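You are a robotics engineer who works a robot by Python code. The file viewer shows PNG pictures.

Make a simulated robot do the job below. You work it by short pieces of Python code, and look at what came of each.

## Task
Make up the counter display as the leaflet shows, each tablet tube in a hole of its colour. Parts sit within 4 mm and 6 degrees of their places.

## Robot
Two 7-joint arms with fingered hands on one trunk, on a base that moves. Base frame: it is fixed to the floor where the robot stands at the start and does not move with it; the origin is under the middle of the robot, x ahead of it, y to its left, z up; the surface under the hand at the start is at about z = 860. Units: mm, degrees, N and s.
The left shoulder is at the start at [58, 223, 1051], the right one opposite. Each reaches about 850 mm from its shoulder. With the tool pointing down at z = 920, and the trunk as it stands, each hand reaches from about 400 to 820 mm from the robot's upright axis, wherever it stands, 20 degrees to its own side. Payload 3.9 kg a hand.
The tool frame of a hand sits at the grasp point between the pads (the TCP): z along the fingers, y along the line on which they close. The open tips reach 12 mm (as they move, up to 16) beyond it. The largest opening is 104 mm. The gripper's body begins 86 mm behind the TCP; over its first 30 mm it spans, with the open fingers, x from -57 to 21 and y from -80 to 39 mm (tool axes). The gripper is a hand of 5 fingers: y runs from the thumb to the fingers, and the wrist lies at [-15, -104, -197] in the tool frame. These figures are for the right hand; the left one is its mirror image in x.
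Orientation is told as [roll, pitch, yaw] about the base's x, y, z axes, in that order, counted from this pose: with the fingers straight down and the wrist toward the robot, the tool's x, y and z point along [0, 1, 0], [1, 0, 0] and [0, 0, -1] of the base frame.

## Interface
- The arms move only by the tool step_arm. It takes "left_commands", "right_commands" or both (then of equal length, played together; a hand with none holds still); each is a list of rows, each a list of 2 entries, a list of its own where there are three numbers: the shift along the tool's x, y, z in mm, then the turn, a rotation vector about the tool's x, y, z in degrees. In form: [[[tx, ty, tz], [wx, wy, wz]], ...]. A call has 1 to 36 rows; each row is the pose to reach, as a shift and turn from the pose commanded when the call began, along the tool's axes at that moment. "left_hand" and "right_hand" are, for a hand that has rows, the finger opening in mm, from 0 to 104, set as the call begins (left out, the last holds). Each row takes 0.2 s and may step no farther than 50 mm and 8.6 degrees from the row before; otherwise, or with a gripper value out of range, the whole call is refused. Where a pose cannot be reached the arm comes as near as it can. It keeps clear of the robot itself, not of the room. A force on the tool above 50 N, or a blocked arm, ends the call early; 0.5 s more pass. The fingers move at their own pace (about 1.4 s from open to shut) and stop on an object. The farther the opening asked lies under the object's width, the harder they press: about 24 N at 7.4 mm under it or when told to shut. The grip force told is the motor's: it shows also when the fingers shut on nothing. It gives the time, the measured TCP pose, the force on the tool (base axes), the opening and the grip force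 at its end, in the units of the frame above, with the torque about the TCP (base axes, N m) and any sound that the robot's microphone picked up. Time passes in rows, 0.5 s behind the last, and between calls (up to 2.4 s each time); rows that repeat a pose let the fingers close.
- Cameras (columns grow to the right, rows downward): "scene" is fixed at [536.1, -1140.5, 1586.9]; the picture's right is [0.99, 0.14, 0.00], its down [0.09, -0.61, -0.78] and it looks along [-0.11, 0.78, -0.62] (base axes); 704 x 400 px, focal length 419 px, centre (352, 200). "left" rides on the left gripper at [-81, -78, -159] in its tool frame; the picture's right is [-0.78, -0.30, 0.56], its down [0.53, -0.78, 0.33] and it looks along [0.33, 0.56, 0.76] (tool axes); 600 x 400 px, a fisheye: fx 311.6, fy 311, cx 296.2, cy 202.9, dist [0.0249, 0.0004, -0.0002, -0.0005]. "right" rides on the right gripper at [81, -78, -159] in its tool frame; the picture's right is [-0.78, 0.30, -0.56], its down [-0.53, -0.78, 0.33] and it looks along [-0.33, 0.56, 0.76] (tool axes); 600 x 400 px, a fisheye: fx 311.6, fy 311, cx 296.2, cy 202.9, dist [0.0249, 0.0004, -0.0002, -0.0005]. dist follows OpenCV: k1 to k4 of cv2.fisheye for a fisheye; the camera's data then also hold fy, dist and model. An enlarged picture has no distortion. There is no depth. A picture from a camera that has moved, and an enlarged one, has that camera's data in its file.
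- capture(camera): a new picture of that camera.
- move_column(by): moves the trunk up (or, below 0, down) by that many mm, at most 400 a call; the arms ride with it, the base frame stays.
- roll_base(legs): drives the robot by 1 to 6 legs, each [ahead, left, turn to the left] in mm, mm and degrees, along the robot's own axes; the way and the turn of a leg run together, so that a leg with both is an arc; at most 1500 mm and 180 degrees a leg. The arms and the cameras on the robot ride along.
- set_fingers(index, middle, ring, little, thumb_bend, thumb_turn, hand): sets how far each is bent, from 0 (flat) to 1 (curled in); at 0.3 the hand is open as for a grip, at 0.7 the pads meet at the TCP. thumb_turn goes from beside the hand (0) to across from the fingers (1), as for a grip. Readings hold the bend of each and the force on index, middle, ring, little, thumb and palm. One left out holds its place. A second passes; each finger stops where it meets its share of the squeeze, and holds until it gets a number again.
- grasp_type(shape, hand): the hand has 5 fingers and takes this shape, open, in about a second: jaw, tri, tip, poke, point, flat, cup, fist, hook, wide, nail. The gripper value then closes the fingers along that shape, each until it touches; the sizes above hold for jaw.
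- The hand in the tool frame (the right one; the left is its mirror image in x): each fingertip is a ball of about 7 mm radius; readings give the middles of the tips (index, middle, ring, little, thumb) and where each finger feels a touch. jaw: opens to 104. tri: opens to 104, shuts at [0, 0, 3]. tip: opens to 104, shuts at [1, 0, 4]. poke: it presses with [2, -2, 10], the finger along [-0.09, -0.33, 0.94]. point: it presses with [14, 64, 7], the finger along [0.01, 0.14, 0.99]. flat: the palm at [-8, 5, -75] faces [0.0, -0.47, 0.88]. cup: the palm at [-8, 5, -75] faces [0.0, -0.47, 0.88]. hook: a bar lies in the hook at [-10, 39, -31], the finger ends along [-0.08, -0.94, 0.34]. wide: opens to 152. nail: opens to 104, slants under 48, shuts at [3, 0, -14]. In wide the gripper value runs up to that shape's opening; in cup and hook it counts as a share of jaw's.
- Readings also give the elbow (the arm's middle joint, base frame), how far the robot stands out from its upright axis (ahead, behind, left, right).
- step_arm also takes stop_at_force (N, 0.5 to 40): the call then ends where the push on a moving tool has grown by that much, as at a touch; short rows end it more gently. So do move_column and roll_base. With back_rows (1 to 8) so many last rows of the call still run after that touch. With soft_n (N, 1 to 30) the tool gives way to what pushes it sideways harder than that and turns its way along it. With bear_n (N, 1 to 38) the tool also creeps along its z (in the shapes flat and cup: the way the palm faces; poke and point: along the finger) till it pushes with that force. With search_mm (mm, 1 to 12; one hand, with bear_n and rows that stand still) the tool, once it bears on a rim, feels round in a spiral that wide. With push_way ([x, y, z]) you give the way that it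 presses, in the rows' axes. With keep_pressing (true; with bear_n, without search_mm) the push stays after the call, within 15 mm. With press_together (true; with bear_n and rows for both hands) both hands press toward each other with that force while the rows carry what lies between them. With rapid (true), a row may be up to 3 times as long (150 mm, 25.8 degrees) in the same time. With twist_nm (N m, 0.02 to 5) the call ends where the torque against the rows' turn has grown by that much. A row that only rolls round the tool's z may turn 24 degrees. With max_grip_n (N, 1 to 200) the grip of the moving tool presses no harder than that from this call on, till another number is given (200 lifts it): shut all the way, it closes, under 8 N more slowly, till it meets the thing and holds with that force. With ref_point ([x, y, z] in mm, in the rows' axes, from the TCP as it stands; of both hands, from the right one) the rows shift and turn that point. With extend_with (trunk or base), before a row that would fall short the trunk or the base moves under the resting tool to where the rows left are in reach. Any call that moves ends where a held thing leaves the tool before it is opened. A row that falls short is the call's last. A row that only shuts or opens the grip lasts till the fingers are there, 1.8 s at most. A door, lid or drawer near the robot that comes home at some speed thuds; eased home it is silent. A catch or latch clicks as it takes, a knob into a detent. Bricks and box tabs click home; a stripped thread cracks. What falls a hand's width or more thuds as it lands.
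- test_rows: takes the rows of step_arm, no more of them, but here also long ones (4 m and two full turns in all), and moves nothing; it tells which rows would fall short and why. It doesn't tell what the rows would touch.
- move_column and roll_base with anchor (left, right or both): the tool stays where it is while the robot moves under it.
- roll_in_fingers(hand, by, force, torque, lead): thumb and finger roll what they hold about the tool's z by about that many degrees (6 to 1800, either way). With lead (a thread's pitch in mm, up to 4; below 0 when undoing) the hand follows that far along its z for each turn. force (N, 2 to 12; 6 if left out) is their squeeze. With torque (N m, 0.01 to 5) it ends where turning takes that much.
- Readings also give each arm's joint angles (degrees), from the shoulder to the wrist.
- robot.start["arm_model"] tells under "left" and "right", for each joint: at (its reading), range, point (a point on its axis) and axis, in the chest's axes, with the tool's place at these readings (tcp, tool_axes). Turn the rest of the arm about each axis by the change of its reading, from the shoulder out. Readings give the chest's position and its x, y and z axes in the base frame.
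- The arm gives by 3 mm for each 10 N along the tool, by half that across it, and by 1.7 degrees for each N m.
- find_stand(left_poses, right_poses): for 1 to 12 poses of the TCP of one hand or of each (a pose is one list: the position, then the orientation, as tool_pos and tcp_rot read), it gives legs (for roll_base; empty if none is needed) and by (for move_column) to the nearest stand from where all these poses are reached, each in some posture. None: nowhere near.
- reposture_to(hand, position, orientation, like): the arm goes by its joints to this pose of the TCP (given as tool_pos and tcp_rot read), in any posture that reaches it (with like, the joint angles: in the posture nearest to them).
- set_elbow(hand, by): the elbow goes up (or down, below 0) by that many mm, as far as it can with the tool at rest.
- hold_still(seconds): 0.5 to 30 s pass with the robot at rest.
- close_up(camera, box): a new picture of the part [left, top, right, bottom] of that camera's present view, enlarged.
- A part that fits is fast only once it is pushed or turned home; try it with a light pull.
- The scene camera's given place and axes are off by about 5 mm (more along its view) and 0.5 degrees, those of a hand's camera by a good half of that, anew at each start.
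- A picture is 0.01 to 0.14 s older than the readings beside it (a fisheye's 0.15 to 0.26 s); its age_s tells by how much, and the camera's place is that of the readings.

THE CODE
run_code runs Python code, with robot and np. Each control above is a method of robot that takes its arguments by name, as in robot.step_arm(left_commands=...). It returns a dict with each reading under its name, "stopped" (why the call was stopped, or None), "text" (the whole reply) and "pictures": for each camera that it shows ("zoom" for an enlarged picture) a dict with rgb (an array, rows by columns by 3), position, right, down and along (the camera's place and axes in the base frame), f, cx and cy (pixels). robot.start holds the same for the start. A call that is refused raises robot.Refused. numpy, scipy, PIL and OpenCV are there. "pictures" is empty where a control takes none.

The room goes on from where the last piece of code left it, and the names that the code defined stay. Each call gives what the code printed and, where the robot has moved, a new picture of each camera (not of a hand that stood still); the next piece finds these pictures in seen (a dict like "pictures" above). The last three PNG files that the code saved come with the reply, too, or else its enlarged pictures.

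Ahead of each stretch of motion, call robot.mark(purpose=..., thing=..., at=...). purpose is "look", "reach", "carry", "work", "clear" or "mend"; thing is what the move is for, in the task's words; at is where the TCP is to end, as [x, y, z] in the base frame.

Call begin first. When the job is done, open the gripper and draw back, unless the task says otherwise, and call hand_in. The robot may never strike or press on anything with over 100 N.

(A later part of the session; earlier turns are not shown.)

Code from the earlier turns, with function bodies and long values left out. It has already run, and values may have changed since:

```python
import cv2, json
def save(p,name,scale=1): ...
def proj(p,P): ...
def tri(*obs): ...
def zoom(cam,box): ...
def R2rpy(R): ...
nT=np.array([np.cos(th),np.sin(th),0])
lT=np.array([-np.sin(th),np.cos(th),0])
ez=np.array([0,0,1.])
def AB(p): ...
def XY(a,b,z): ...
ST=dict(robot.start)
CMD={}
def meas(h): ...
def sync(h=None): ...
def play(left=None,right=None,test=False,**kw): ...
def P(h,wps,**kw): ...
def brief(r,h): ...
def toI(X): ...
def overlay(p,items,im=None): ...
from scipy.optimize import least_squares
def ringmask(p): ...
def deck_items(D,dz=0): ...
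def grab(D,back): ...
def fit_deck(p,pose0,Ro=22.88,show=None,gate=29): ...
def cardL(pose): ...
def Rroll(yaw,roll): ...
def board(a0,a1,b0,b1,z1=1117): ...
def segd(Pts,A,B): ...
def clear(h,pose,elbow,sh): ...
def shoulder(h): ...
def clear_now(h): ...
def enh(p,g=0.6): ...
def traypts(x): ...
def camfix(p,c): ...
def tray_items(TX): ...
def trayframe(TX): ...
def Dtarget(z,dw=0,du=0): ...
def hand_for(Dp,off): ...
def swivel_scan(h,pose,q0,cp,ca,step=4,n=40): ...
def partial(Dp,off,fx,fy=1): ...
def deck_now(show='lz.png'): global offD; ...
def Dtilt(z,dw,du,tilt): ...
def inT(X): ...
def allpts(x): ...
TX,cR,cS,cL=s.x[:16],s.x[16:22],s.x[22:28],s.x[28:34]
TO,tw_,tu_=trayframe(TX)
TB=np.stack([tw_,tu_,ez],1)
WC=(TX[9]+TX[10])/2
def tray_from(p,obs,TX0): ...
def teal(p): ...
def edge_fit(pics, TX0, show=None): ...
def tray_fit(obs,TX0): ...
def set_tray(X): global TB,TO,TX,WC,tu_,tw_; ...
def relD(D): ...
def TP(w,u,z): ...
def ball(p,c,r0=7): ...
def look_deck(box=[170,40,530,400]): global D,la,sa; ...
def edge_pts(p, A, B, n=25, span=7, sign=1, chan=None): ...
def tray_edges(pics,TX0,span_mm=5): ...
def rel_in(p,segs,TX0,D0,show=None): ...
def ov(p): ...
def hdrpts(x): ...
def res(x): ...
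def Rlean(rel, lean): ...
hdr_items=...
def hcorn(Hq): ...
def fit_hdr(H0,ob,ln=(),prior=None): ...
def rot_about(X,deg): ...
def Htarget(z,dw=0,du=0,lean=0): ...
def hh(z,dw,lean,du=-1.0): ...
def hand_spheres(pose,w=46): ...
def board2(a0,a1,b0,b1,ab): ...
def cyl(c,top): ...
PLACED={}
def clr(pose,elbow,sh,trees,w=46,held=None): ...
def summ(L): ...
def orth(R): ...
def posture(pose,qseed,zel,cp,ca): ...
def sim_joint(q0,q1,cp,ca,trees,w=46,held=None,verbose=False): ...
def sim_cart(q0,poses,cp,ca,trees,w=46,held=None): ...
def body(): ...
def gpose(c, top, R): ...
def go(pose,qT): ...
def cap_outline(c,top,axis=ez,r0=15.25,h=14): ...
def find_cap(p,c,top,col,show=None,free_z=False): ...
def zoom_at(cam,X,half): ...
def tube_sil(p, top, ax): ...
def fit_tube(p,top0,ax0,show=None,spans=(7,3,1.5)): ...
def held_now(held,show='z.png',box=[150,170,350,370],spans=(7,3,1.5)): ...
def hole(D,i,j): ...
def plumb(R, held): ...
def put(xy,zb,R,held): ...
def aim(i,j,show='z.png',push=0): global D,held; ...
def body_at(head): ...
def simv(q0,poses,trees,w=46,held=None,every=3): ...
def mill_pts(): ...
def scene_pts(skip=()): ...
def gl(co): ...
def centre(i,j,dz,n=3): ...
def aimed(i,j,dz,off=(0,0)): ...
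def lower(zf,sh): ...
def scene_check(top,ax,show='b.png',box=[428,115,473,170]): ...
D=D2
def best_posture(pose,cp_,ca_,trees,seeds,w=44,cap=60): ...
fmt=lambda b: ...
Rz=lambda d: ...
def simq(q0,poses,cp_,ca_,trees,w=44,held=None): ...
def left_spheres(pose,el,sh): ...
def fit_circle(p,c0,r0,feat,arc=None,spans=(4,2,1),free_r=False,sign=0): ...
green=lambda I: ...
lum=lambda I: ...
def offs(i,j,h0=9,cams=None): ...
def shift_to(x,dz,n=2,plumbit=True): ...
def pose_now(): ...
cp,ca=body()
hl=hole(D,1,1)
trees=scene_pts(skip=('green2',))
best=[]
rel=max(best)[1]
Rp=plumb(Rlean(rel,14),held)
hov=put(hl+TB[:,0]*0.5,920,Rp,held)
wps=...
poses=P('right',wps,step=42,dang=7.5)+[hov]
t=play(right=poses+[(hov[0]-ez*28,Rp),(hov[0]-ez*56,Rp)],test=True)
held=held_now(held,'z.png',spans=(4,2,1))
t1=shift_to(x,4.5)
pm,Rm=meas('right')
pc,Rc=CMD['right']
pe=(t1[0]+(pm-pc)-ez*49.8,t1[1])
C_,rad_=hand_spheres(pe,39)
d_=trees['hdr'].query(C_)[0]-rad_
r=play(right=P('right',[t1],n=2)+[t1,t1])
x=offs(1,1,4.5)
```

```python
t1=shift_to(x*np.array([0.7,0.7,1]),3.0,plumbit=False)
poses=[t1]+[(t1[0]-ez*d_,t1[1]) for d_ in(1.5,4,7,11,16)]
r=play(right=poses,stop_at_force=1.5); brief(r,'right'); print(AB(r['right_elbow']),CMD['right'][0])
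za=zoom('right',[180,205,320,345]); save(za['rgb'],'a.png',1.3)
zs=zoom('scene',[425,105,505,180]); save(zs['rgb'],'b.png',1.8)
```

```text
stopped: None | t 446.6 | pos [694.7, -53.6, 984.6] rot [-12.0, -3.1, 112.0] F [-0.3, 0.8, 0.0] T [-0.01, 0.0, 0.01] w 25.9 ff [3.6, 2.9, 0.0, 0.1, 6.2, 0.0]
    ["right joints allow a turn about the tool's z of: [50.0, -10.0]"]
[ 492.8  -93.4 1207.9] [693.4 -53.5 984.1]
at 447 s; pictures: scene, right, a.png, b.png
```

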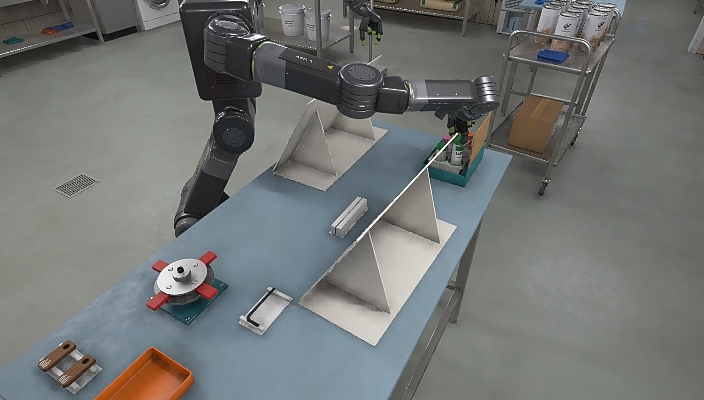

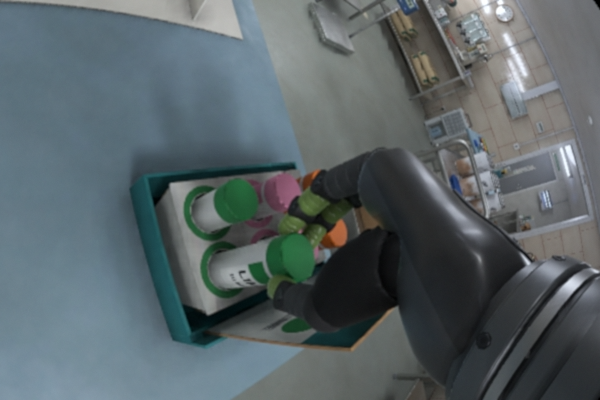

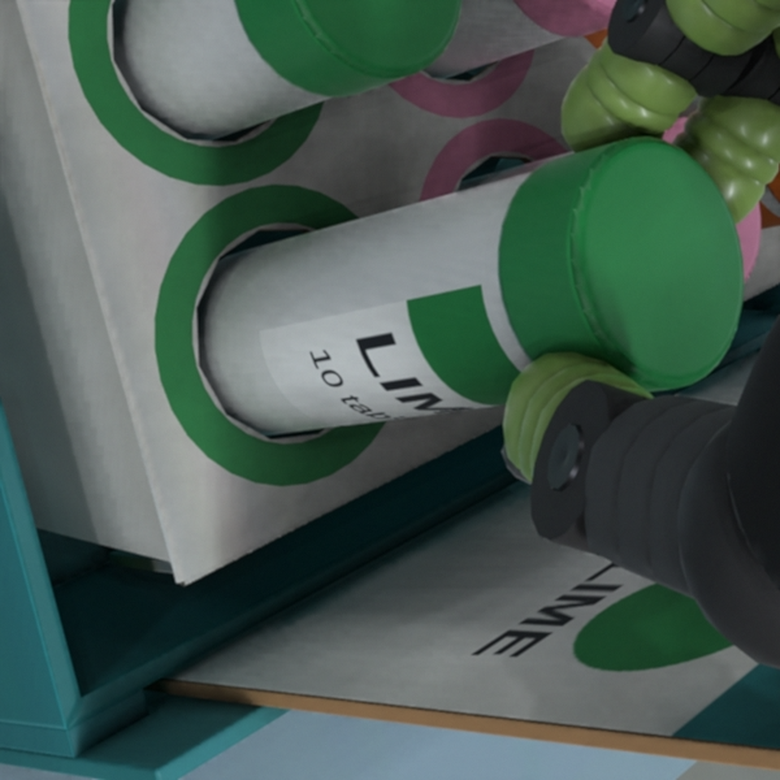

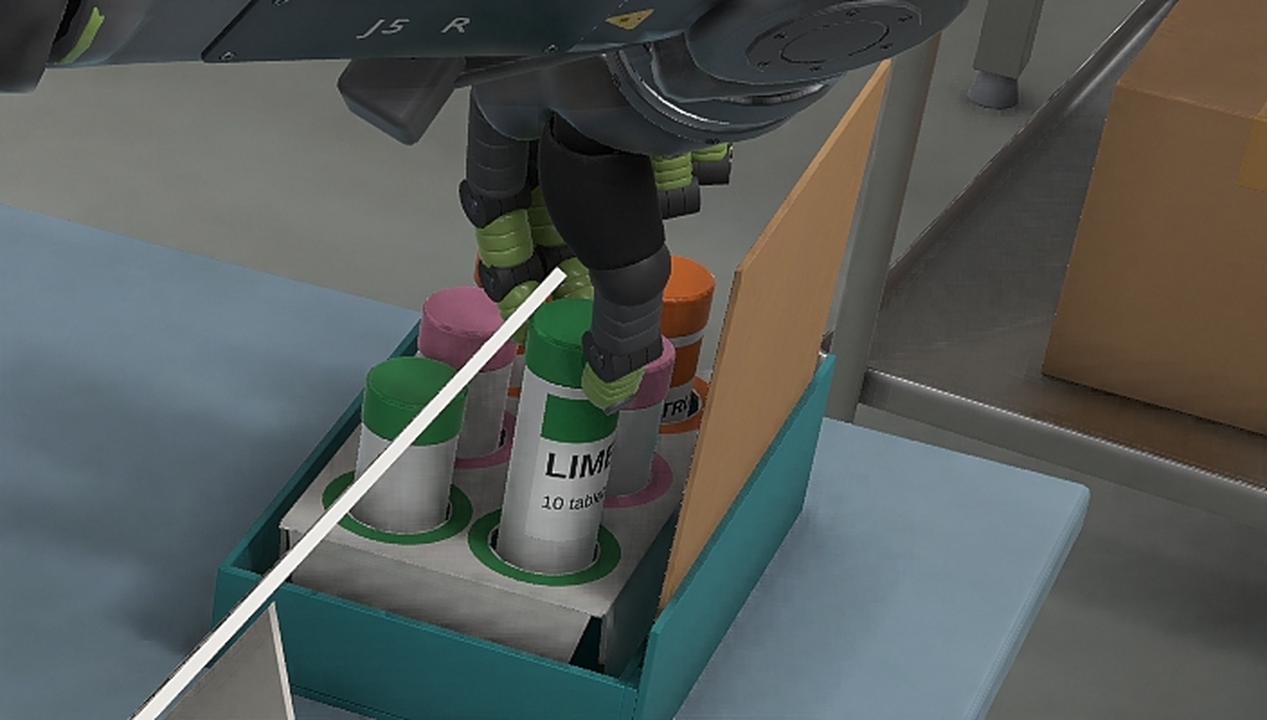

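```python
r=lower(950.5,-TB[:,0]*0.9)
za=zoom('right',[160,150,360,350]); save(za['rgb'],'a.png',1.4)
zs=zoom('scene',[425,105,505,180]); save(zs['rgb'],'b.png',1.8)
```

```text
stopped: stopped in row 11 (right hand): the force on the tool changed by as much as was asked; the commanded pose now lies on the row's line, as far along as the tool got | t 449.3 | pos [692.7, -51.7, 949.1] rot [-12.1, -3.1, 112.0] F [-0.2, -0.7, 0.8] T [-0.02, -0.03, 0.01] w 26.3 ff [4.1, 2.6, 0.0, 0.1, 6.4, 0.1]
    ["right joints allow a turn about the tool's z of: [50.0, -10.0]", "stopped in row 11 (right hand): the force on the tool changed by as much as was asked; the commanded pose now lies on the row's line, as far along as the tool got"]
[ 484.4  -83.  1192.3]
at 449 s; pictures: scene, right, a.png, b.png
```

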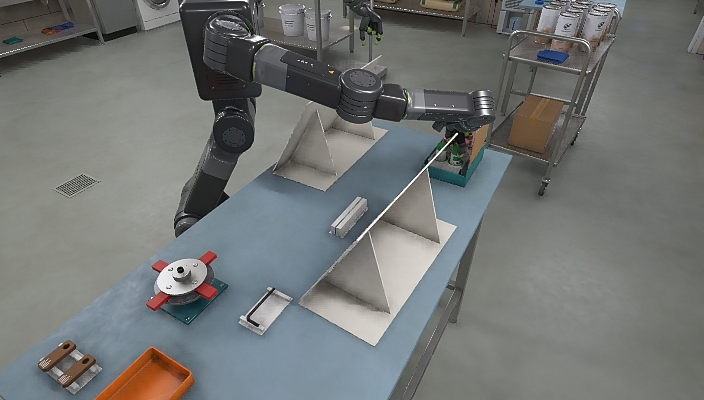

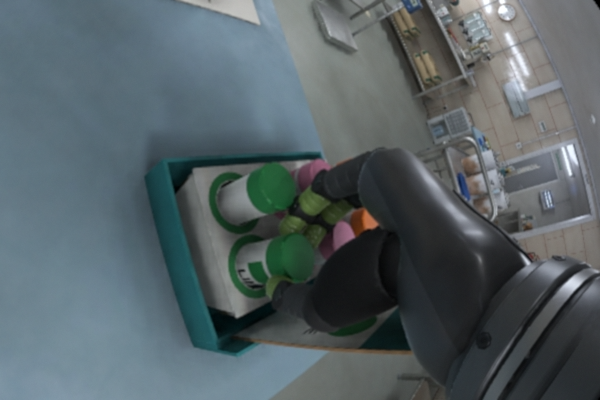

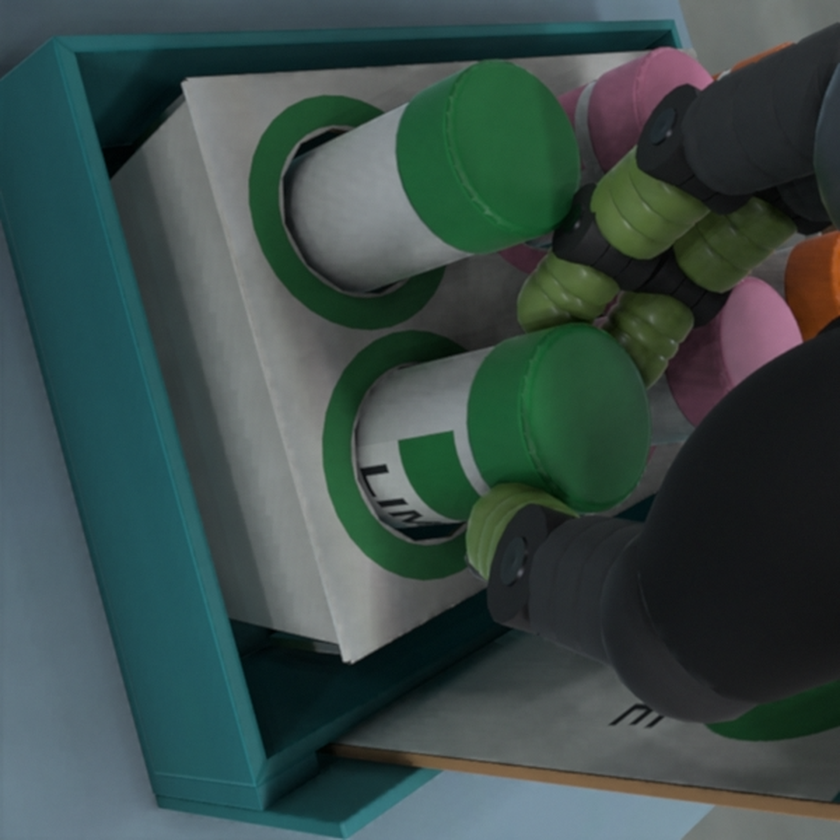

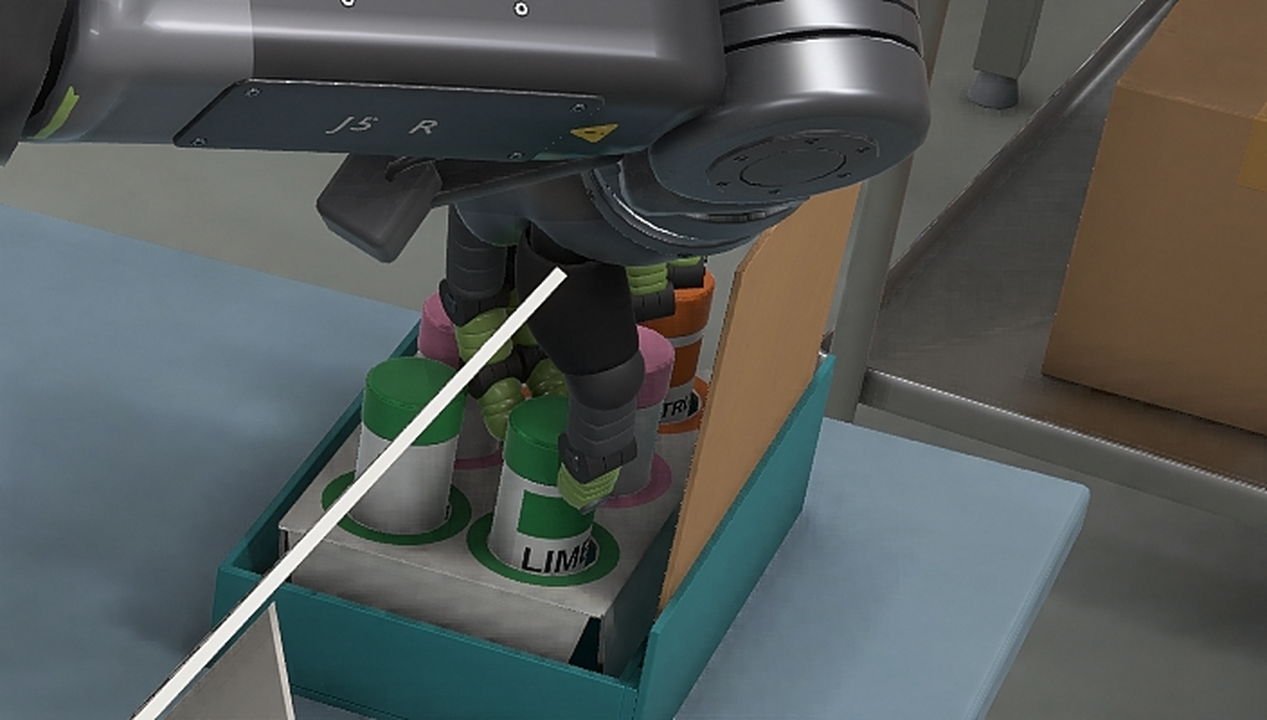

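```python
sync('right'); pc,Rc=CMD['right']
robot.mark(purpose='clear',thing='second green tablet tube',at=XY(560,170,1090).round().tolist())
r=play(right=[CMD['right']],right_hand=39,max_grip_n=200); brief(r,'right')
PLACED['green2']=hole(D,1,1)
za=zoom('right',[160,150,360,350]); save(za['rgb'],'a.png',1.3)
pm,Rm=meas('right')
end=(XY(555,190,1085),Rlean(75,6))
poses=P('right',[(pc+ez*28,Rc),(pc+ez*75-nT*22-lT*4,Rc),end],step=32,dang=7)+[end]
print(len(poses)); simv(ST['right_joint angles'],poses,scene_pts(),39,every=2); print(play(right=poses,test=True))
```

```text
stopped: None | t 450.9 | pos [692.6, -51.4, 949.0] rot [-12.1, -3.1, 112.0] F [0.0, -0.7, 0.1] T [0.0, 0.02, 0.03] w 39.9 ff [0.1, 0.0, 0.0, 0.0, 0.0, 0.0]
    ["right joints allow a turn about the tool's z of: [50.0, -10.0]"]
16
0 [663. 207. 963.] e0 q [  75.   28.  -77.   31.  120.  -76. -104.] el [ 487.  -80. 1197.] {'own': 64, 'mill': 43, 'hdr': 10, 'tubes': 4, 'low': 43}
2 [ 653.  205. 1000.] e0 q [ 78.  33. -77.  43. 119. -75. -96.] el [ 495. -107. 1211.] {'own': 79, 'mill': 59, 'hdr': 26, 'tubes': 34, 'low': 80}
4 [ 634.  202. 1029.] e0 q [ 79.  39. -78.  58. 117. -70. -83.] el [ 501. -143. 1223.] {'own': 95, 'mill': 81, 'hdr': 49, 'tubes': 64, 'low': 110}
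6 [ 616.  199. 1042.] e0 q [ 81.  45. -81.  72. 112. -60. -62.] el [ 502. -177. 1233.] {'own': 110, 'mill': 102, 'hdr': 76, 'tubes': 77, 'low': 122}
8 [ 597.  196. 1055.] e0 q [ 85.  49. -86.  84. 103. -53. -39.] el [ 501. -199. 1248.] {'own': 122, 'mill': 130, 'hdr': 93, 'tubes': 92, 'low': 136}
10 [ 580.  194. 1068.] e0 q [ 89.  51. -90.  93.  92. -51. -15.] el [ 500. -210. 1264.] {'own': 130, 'mill': 160, 'hdr': 111, 'tubes': 105, 'low': 148}
12 [ 565.  192. 1078.] e0 q [ 92.  52. -92.  99.  82. -52.   5.] el [ 499. -213. 1276.] {'own': 135, 'mill': 185, 'hdr': 127, 'tubes': 116, 'low': 159}
14 [ 555.  190. 1085.] e0 q [ 94.  52. -93. 102.  77. -56.  17.] el [ 499. -211. 1282.] {'own': 136, 'mill': 196, 'hdr': 138, 'tubes': 124, 'low': 167}
15 [ 555.  190. 1085.] e0 q [ 94.  52. -93. 102.  77. -56.  17.] el [ 499. -211. 1282.] {'own': 136, 'mill': 196, 'hdr': 138, 'tubes': 124, 'low': 167}
{'own': (64, 137), 'mill': (43, 63), 'hdr': (96, 10), 'tubes': (176, 4), 'low': (206, 43)}
every row is in reach
right fingertips at the last pose, as now bent (base frame): [[597.0, -3.0, 1081.0], [609.0, -15.0, 1083.0], [597.0, -47.0, 1145.0], [606.0, -54.0, 1152.0], [570.0, -52.0, 1083.0]]
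at 451 s; pictures: scene, right, a.png
```

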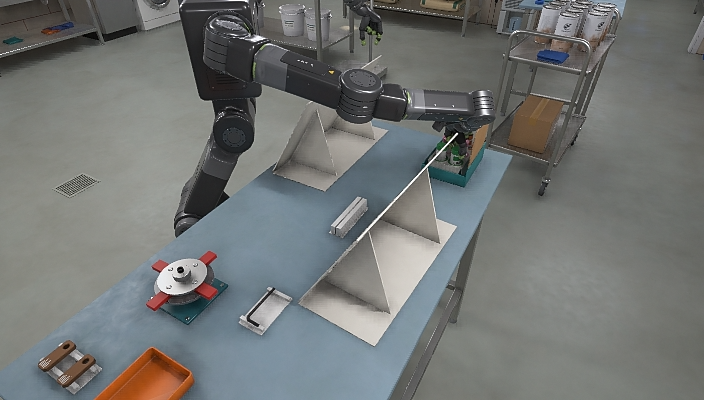

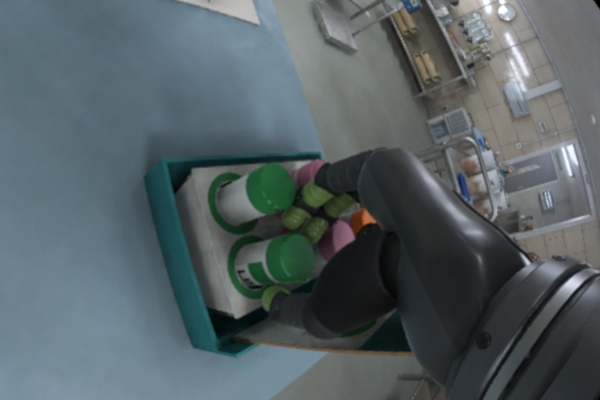

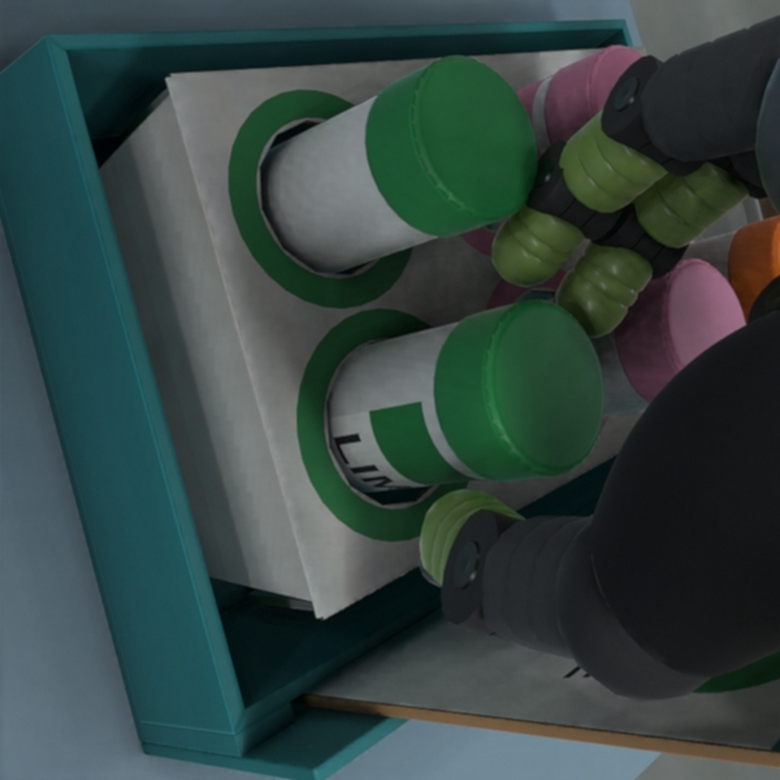

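```python
end=(XY(545,70,1095),Rlean(45,0))
poses=P('right',[(pc+ez*28,Rc),(pc+ez*75-nT*22-lT*4,Rc),end],step=32,dang=7.5)+[end]
res_=sim_cart(ST['right_joint angles'],poses,cp,ca,scene_pts(),39); print(len(poses),res_)
t=play(right=poses,test=True); assert t.startswith('every row') and res_[0]['mill'][1]>30
robot.mark(purpose='clear',thing='counter display',at=end[0].round().tolist())
r=play(right=poses); brief(r,'right')
zr=zoom_at('right',TP(0,0,925),85); save(zr['rgb'],'a.png',1.7)
zs=zoom('scene',[415,100,505,195]); save(zs['rgb'],'b.png',1.8)
```

```text
20 ({'own': (64, 143), 'mill': (43, 63), 'hdr': (96, 10), 'tubes': (176, 4), 'low': (206, 43)}, array([ 93.4,  71.2, -89. , 122.5,  65.8, -67.6,  50. ]), array([ 463., -316., 1275.]))
stopped: None | t 455.2 | pos [532.6, -137.8, 1096.8] rot [0.1, 0.1, 23.7] F [-0.1, 0.4, -0.2] T [-0.02, -0.02, 0.02] w 39.1 ff [0.0, 0.1, 0.1, 0.1, 0.0, 0.0]
    ["right joints allow a turn about the tool's z of: [130.0, -200.0]"]
at 455 s; pictures: scene, right, a.png, b.png
```

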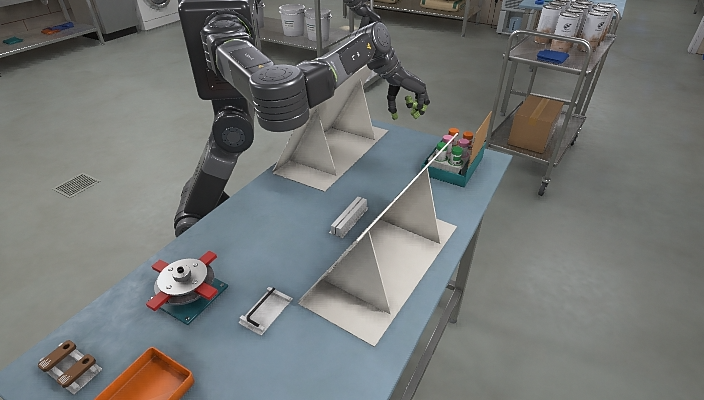

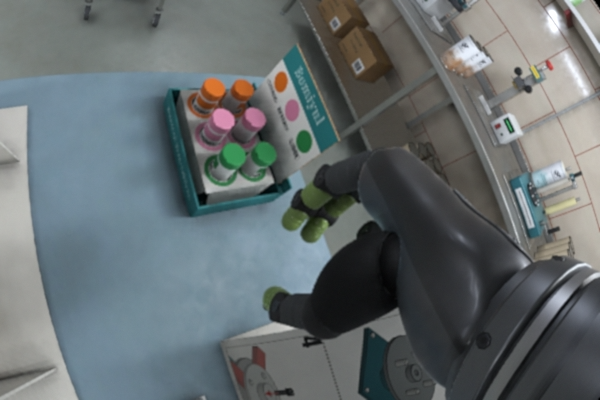

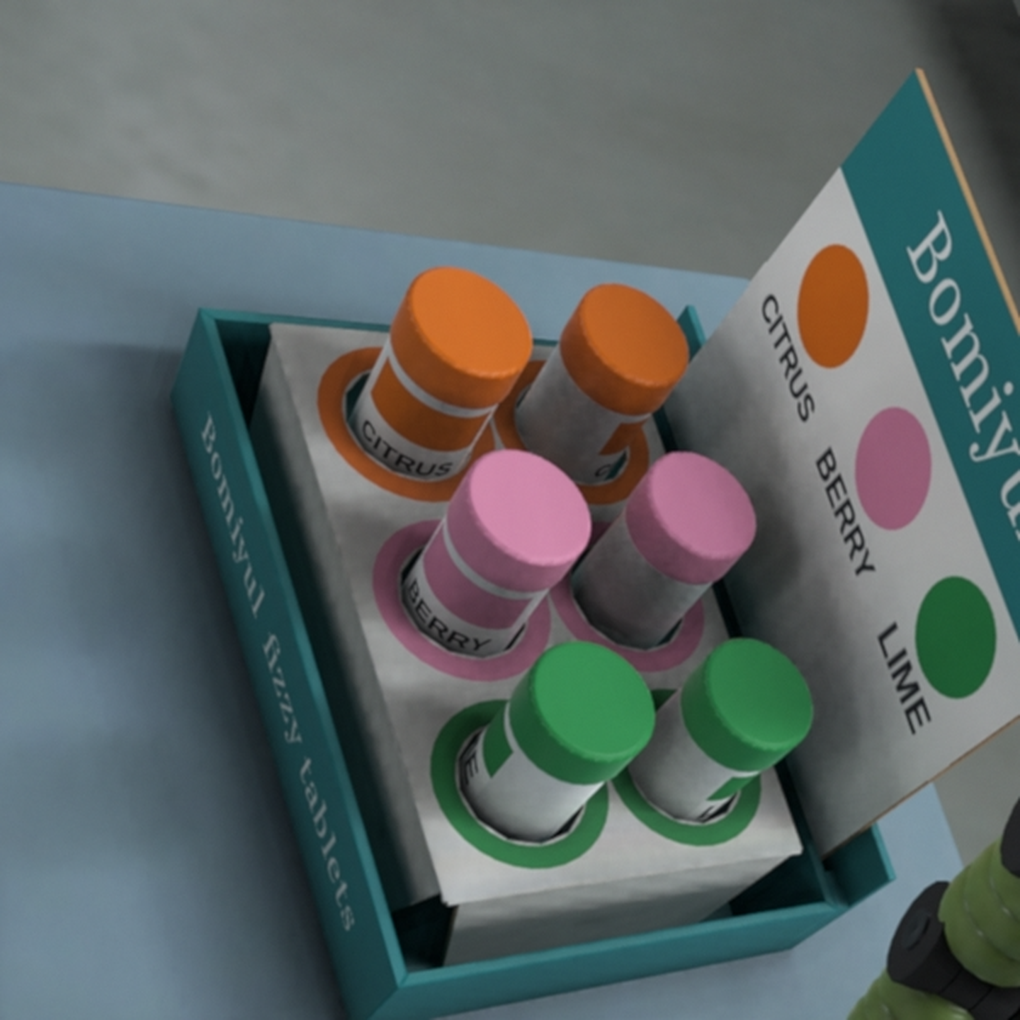

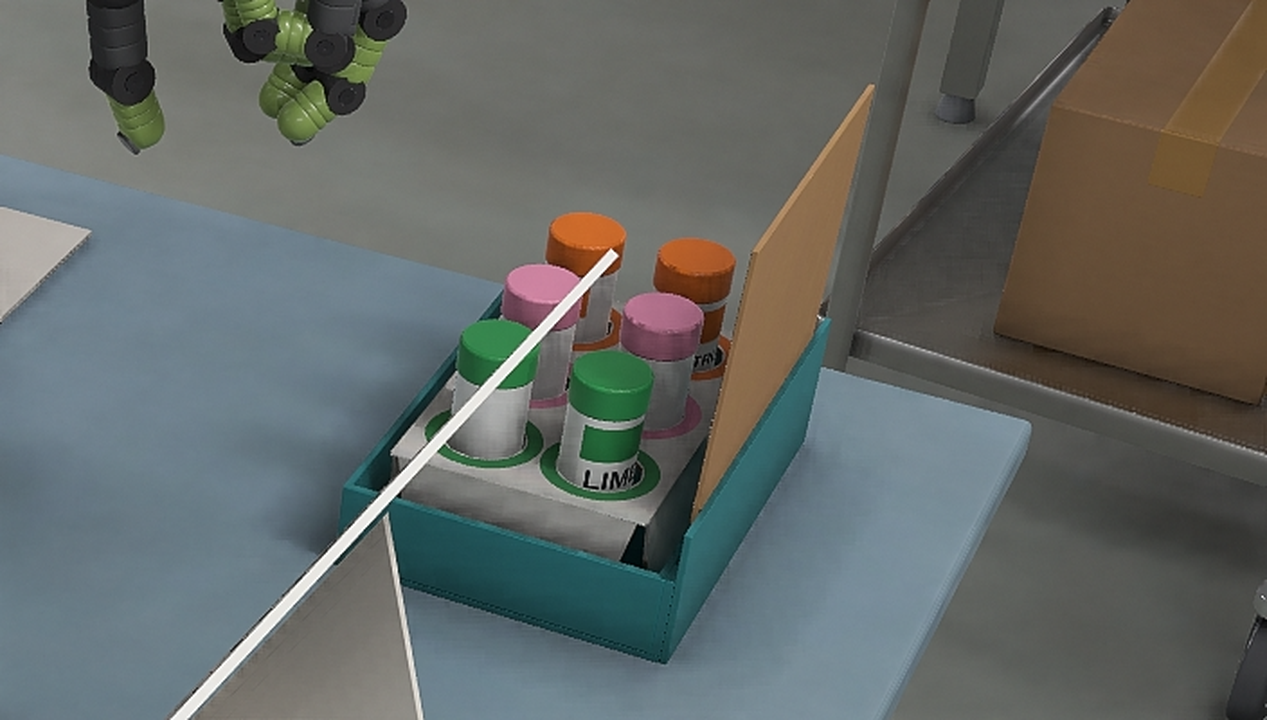

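```python
print(TX,WC)
s0=robot.start['pictures']['scene']['rgb']; s1=robot.capture(camera='scene')['pictures']['scene']['rgb']
save(np.vstack([s0,s1]),'cmp.png',1.6)
save(cv2.addWeighted(s0,0.5,s1,0.5,0),'blend.png',2)
```

```text
[694.3   1.5 -21.7  68.9  93.5  37.3  59.1   3.   59.4 -56.9  50.9  81.7
   2.4  81.6  62.9   2.3] -3.0291766395567343
at 455 s; pictures: cmp.png, blend.png
```

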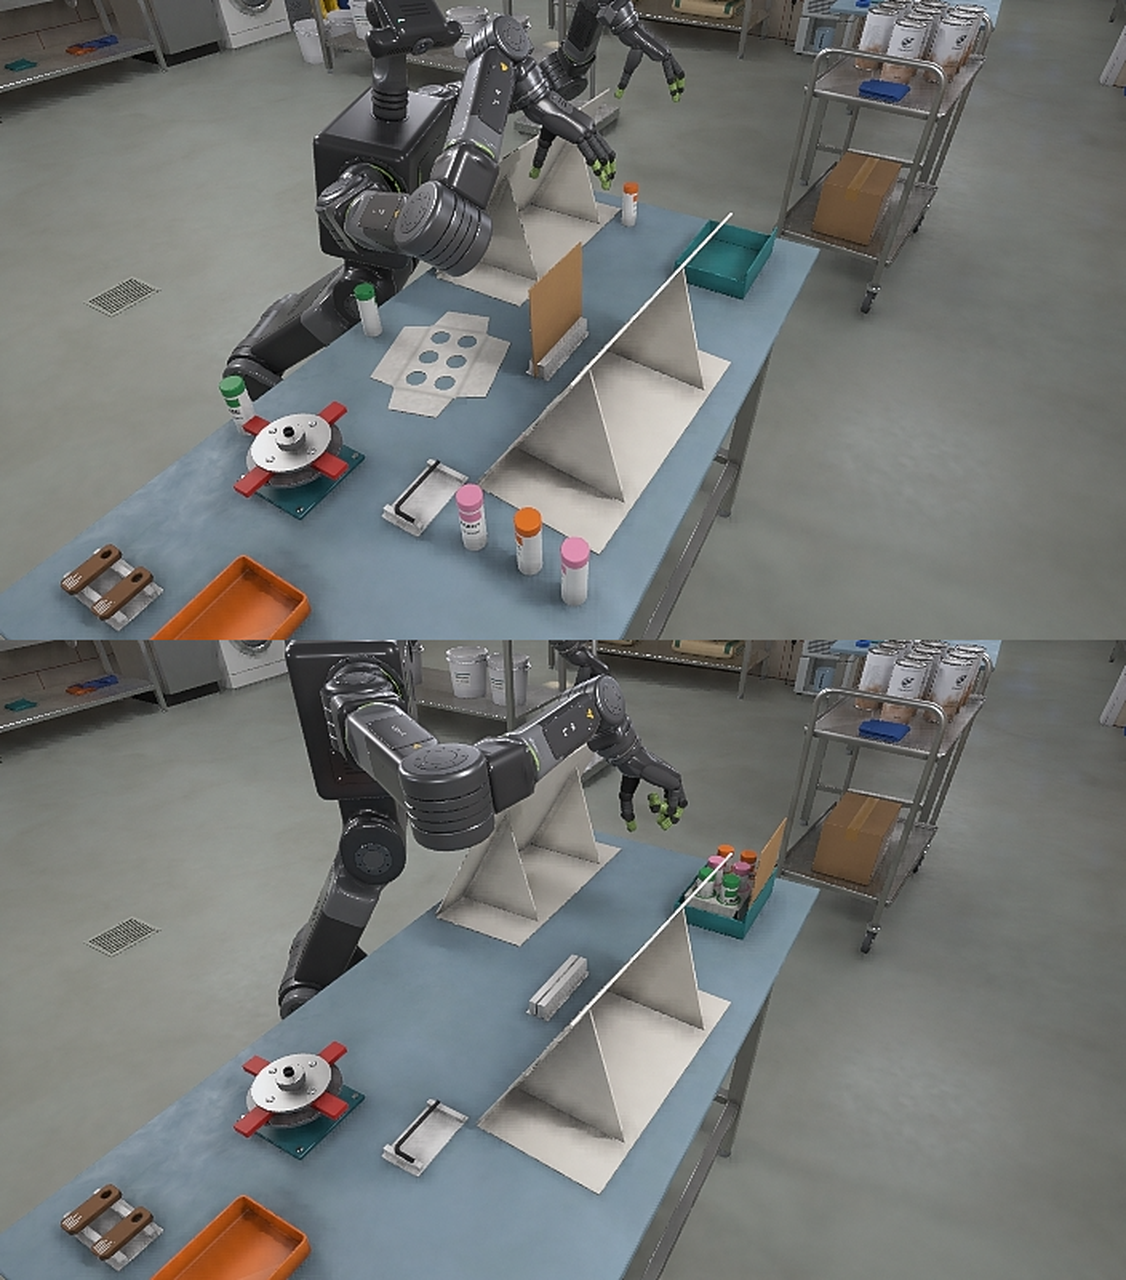

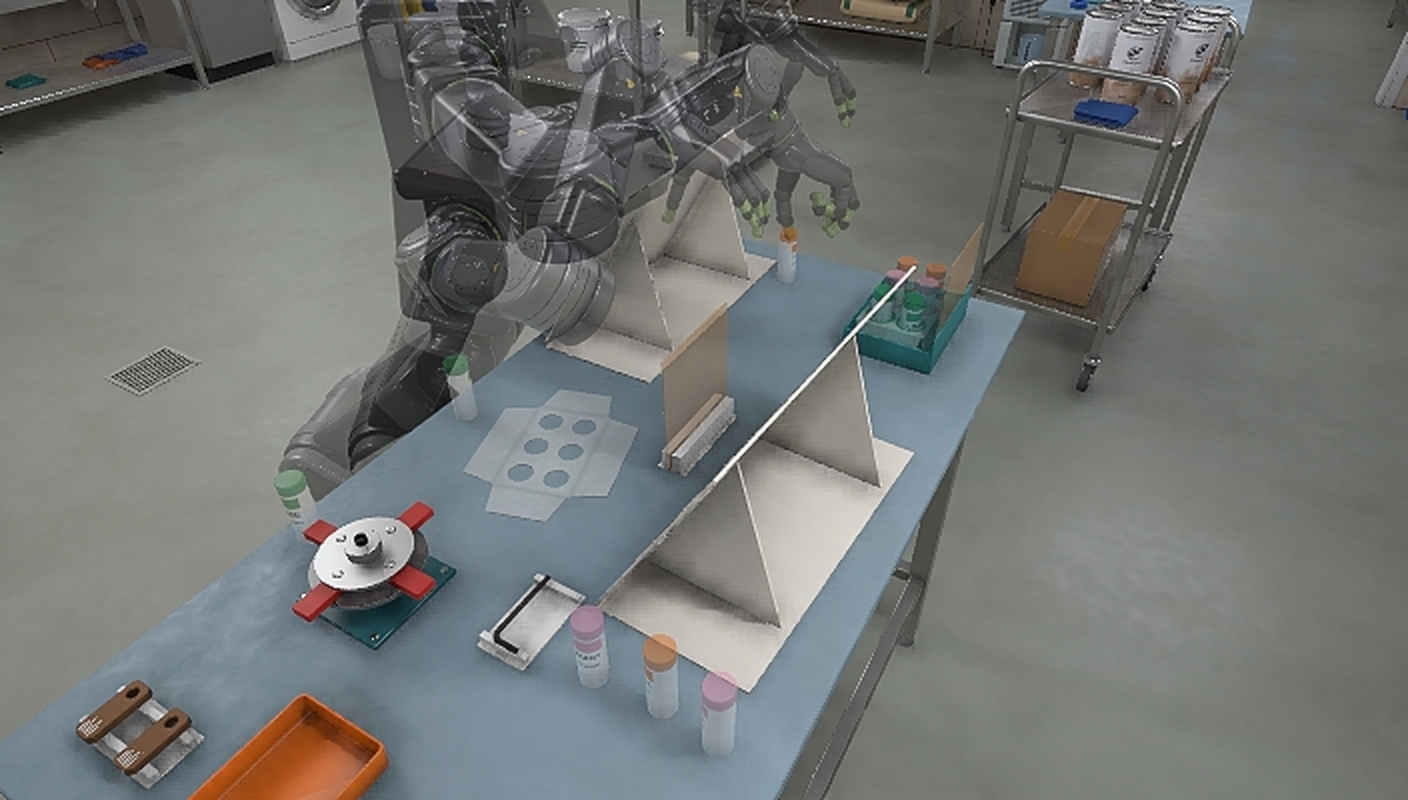

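```python
zr=zoom_at('right',TP(10,0,935),100); zs=camfix(zoom('scene',[420,105,500,190]),cS)
Dn=Dtarget(907.7)
def ideal(p):
    it=tray_items(TX)+[deck_items(Dn)[-1]]+[(cap_outline(hole(Dn,i,j)[:2],954.4)[96:144],(0,255,255)) for i in(-1,0,1) for j in(-1,1)]
    return overlay(p,it)
save(ideal(zr),'a.png',2); save(ideal(zs),'b.png',2)
```

```text
at 455 s; pictures: a.png, b.png
```

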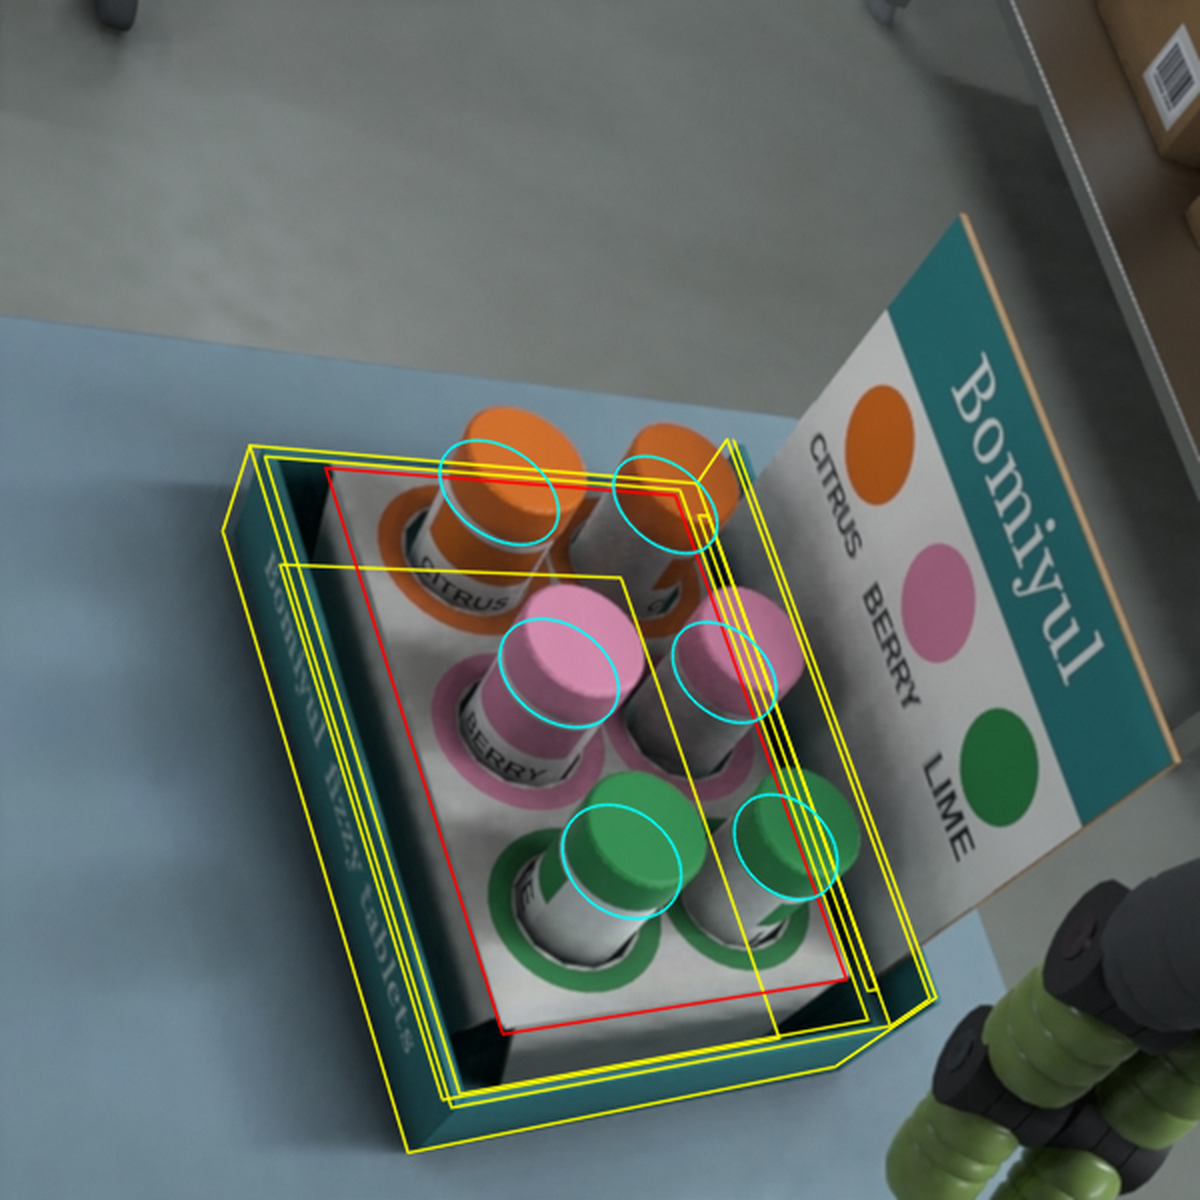

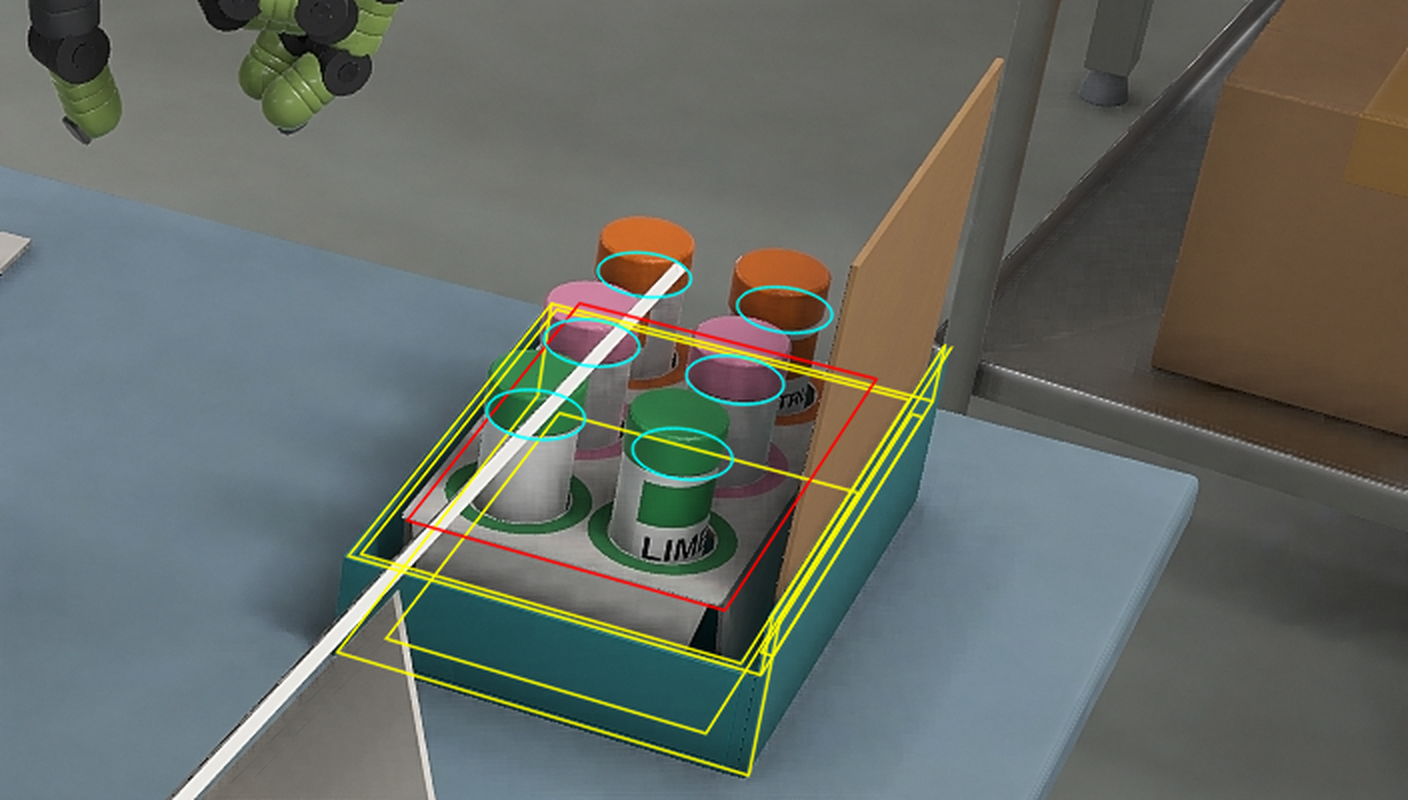

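```python
Tp=traypts(TX)
def calib(p,obs):
    def res(c6):
        q=camfix(p,np.r_[0,0,0,c6]); return np.concatenate([proj(q,Tp[k])-np.array(uv)/2 for k,uv in obs.items()])
    s_=least_squares(res,np.zeros(3)); print('calib',s_.x.round(2),'max px',np.abs(s_.fun).max().round(2)); return camfix(p,np.r_[0,0,0,s_.x])
crop=lambda p,uv,h=22:cv2.resize(p['rgb'][int(uv[1])-h:int(uv[1])+h,int(uv[0])-h:int(uv[0])+h],None,fx=5,fy=5,interpolation=cv2.INTER_CUBIC)
Hp=hcorn(Htarget(862.4)); dk=deck_items(Dn)[-1][0]
pts_r=[Tp['FLt'],Tp['FRt'],Tp['BRHb'],Tp['BLHb'],dk[1],dk[2],dk[0],Hp['TLf'],Hp['TRf']]
pts_s=[Tp['FRt'],Tp['BRHb'],Tp['BRb'],Tp['BLHb'],dk[1],dk[0],Hp['TLb'],Hp['TRb'],Hp['TRf']]
rows_=[]
for p,PP in((zr,pts_r),(zs,pts_s)):
    tiles=[]
    for X in PP:
        uv=proj(p,X); q=dict(p); q['rgb']=cv2.copyMakeBorder(p['rgb'],30,30,30,30,cv2.BORDER_CONSTANT); t_=crop(q,uv+30,14).copy(); c_=((uv-uv.astype(int)+14+0.5)*5-0.5).round().astype(int)
        cv2.drawMarker(t_,tuple(int(v) for v in c_),(255,255,0),cv2.MARKER_CROSS,9,1); tiles.append(t_)
    rows_.append(np.hstack(tiles)); print('mm per px in tiles',round(np.linalg.norm(p['position']-TP(0,0,910))/p['f']/5,3))
save(np.vstack(rows_),'a.png',1.15)
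def fit_top(p,c0):
    img=cv2.GaussianBlur(p['rgb'].astype(np.float32),(0,0),0.8); x=c0[:2].copy(); v=c0-p['position']; a0=np.arctan2(v[1],v[0]); th=a0+np.radians(np.linspace(-88,88,50)); ds=np.stack([np.cos(th),np.sin(th),0*th],1)
    for sp in(4,2,1):
        t=np.arange(-sp,sp,0.05); E=[]
        for d_ in ds:
            X=np.r_[x,c0[2]]+(15.1+t)[:,None]*d_; uv=proj(p,X).astype(np.float32); gq=np.linalg.norm(np.gradient(cv2.remap(img,uv[None,:,0],uv[None,:,1],cv2.INTER_CUBIC)[0],axis=0),axis=1); i=gq.argmax()
            if 1<i<len(t)-2: E.append(X[i,:2])
        E=np.array(E); x=least_squares(lambda x:np.linalg.norm(E-x,axis=1)-15.1,x,loss='cauchy',f_scale=0.3).x
    return np.r_[x,c0[2]]
for i in(-1,0,1):
    for j in(-1,1):
        c0=np.r_[hole(Dn,i,j)[:2],954.2]; a_=fit_top(zr,c0); b_=fit_top(zs,c0)
        X,_=tri((zr,*proj(zr,a_)),(zs,*proj(zs,b_)))
        print(['orange','pink','green'][i+1],'rear' if j>0 else 'front','hand',((a_-c0)@TB)[:2].round(1),'scene',((b_-c0)@TB)[:2].round(1),'stereo',((X-c0)@TB).round(1))
```

```text
mm per px in tiles 0.115
mm per px in tiles 0.136
orange front hand [ 2.3 -0.3] scene [-0.5 -1. ] stereo [ 0.4 -2.7  1.8]
orange rear hand [0.1 0.3] scene [-2.7 -0.5] stereo [-1.9 -1.9  1.6]
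pink front hand [1.4 0.9] scene [-1.3  0.3] stereo [-0.4 -0.9  1.5]
pink rear hand [2.1 2. ] scene [-0.3  1.4] stereo [0.3 0.5 1.3]
green front hand [1.2 1.9] scene [-1.4  1.2] stereo [-0.5  0.5  1.3]
green rear hand [-0.9  0.4] scene [-3.1 -0.2] stereo [-2.5 -0.8  1.1]
at 455 s; pictures: a.png
```

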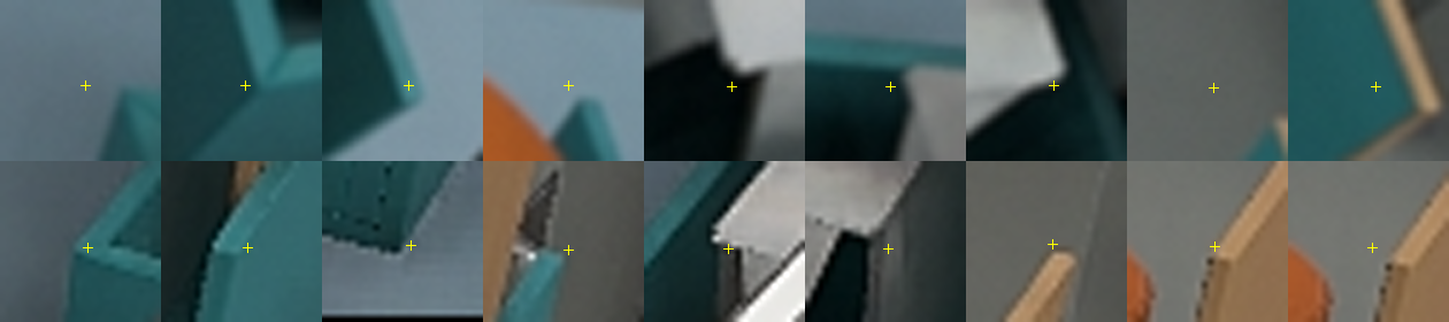

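```python
zr2=zoom_at('right',TP(0,0,905),80)
def edge_calib(p,edges,free=6,spans=(5,2.5,1.2,0.8)):
    img=cv2.GaussianBlur(p['rgb'].astype(np.float32),(0,0),0.8); sc=np.linalg.norm(p['position']-TP(0,0,900))/p['f']; c6=np.zeros(6)
    for sp in spans:
        q=camfix(p,c6); E=[]
        for A,B,f0,f1 in edges:
            for f_ in np.linspace(f0,f1,14):
                X=A+(B-A)*f_; uv=proj(q,X); d_=proj(q,X+(B-A)*0.01)-uv; nn=np.array([-d_[1],d_[0]])/np.linalg.norm(d_); t=np.arange(-sp/sc,sp/sc,0.2); U=(uv+t[:,None]*nn).astype(np.float32)
                if (U<1).any() or (U>=np.array(img.shape[1::-1])-2).any(): continue
                gq=np.linalg.norm(np.gradient(cv2.remap(img,U[None,:,0],U[None,:,1],cv2.INTER_CUBIC)[0],axis=0),axis=1); i=gq.argmax()
                if 0<i<len(t)-1: E.append((X,U[i],nn))
        Xs=np.array([e[0] for e in E]); Us=np.array([e[1] for e in E]); Ns=np.array([e[2] for e in E])
        res=lambda c:np.r_[((proj(camfix(p,c),Xs)-Us)*Ns).sum(1)*sc,c[:3]*0.15,c[3:]*0.5]
        c6=least_squares(res,c6,loss='cauchy',f_scale=max(0.25,sp/6)).x
    e=np.abs(res(c6)[:-6]); print('calib',c6.round(2),'inliers',(e<0.5).mean().round(2),len(e)); return camfix(p,c6)
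ed=lambda a_,b_,f0=0.1,f1=0.9:(Tp[a_],Tp[b_],f0,f1)
qr=edge_calib(zr2,[ed('FLb','FRb'),ed('FRb','BRb'),ed('FLt','BLm',0.03,0.3),ed('FLt','FLb'),ed('BRb','BRHb'),ed('FLi','FRi'),ed('FRi','BRi',0.03,0.9),ed('BRHb','BLHb',0.01,0.08)])
qs_=edge_calib(zs,[ed('FRb','BRb',0.3,0.95),ed('BRb','BRHb'),ed('FRt','FRb',0.05,0.5),ed('FRt','FLt',0.05,0.9),ed('FRi','BRi',0.25,0.85),(Tp['BRb'],Tp['BRb']+tu_*187,0.1,0.9),(Tp['BLHb'],Tp['BLHb']-ez*59,0.1,0.9),ed('BRHf','BLHf',0.1,0.8)])
def ideal2(p):
    it=tray_items(TX)[:2]+tray_items(TX)[4:]+[deck_items(Dn)[-1]]+[(cap_outline(hole(Dn,i,j)[:2],954.4)[48:96],(0,255,255)) for i in(-1,0,1) for j in(-1,1)]+hdr_items(Hp)
    return overlay(p,it)
save(ideal2(qr),'a.png',2); save(ideal2(qs_),'b.png',2)
for i in(-1,0,1):
    for j in(-1,1):
        c0=np.r_[hole(Dn,i,j)[:2],954.2]; a_=fit_top(qr,c0); b_=fit_top(qs_,c0)
        X,rs=tri((qr,*proj(qr,a_)),(qs_,*proj(qs_,b_)))
        print(['orange','pink','green'][i+1],'rear' if j>0 else 'front','hand',((a_-c0)@TB)[:2].round(1),'scene',((b_-c0)@TB)[:2].round(1),'stereo',((X-c0)@TB).round(1),rs)
```

```text
calib [-3.4  0.1  4.3 -0.2 -0.1  0.6] inliers 0.94 101
calib [ 6.5  5.7 -0.8 -0.1  0.1  0.1] inliers 0.98 107
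orange front hand [0.5 3.1] scene [ 0.3 -0.5] stereo [-0.   2.7 -0.8] [1. 1.]
orange rear hand [-0.8  4.3] scene [-1.8 -0.1] stereo [-1.8  3.2 -0.5] [1.3 1.3]
pink front hand [0.3 3.7] scene [-0.2  1.2] stereo [-0.2  3.2 -0.4] [0.8 0.8]
pink rear hand [1.8 5.5] scene [0.6 2.3] stereo [ 0.8  4.5 -0.2] [1.1 1.1]
green front hand [0.5 3.9] scene [-0.2  2.6] stereo [-0.   3.5 -0. ] [0.6 0.6]
green rear hand [-0.7  3.2] scene [-2.1  1.1] stereo [-1.8  2.3  0.2] [0.9 0.9]
at 455 s; pictures: a.png, b.png
```

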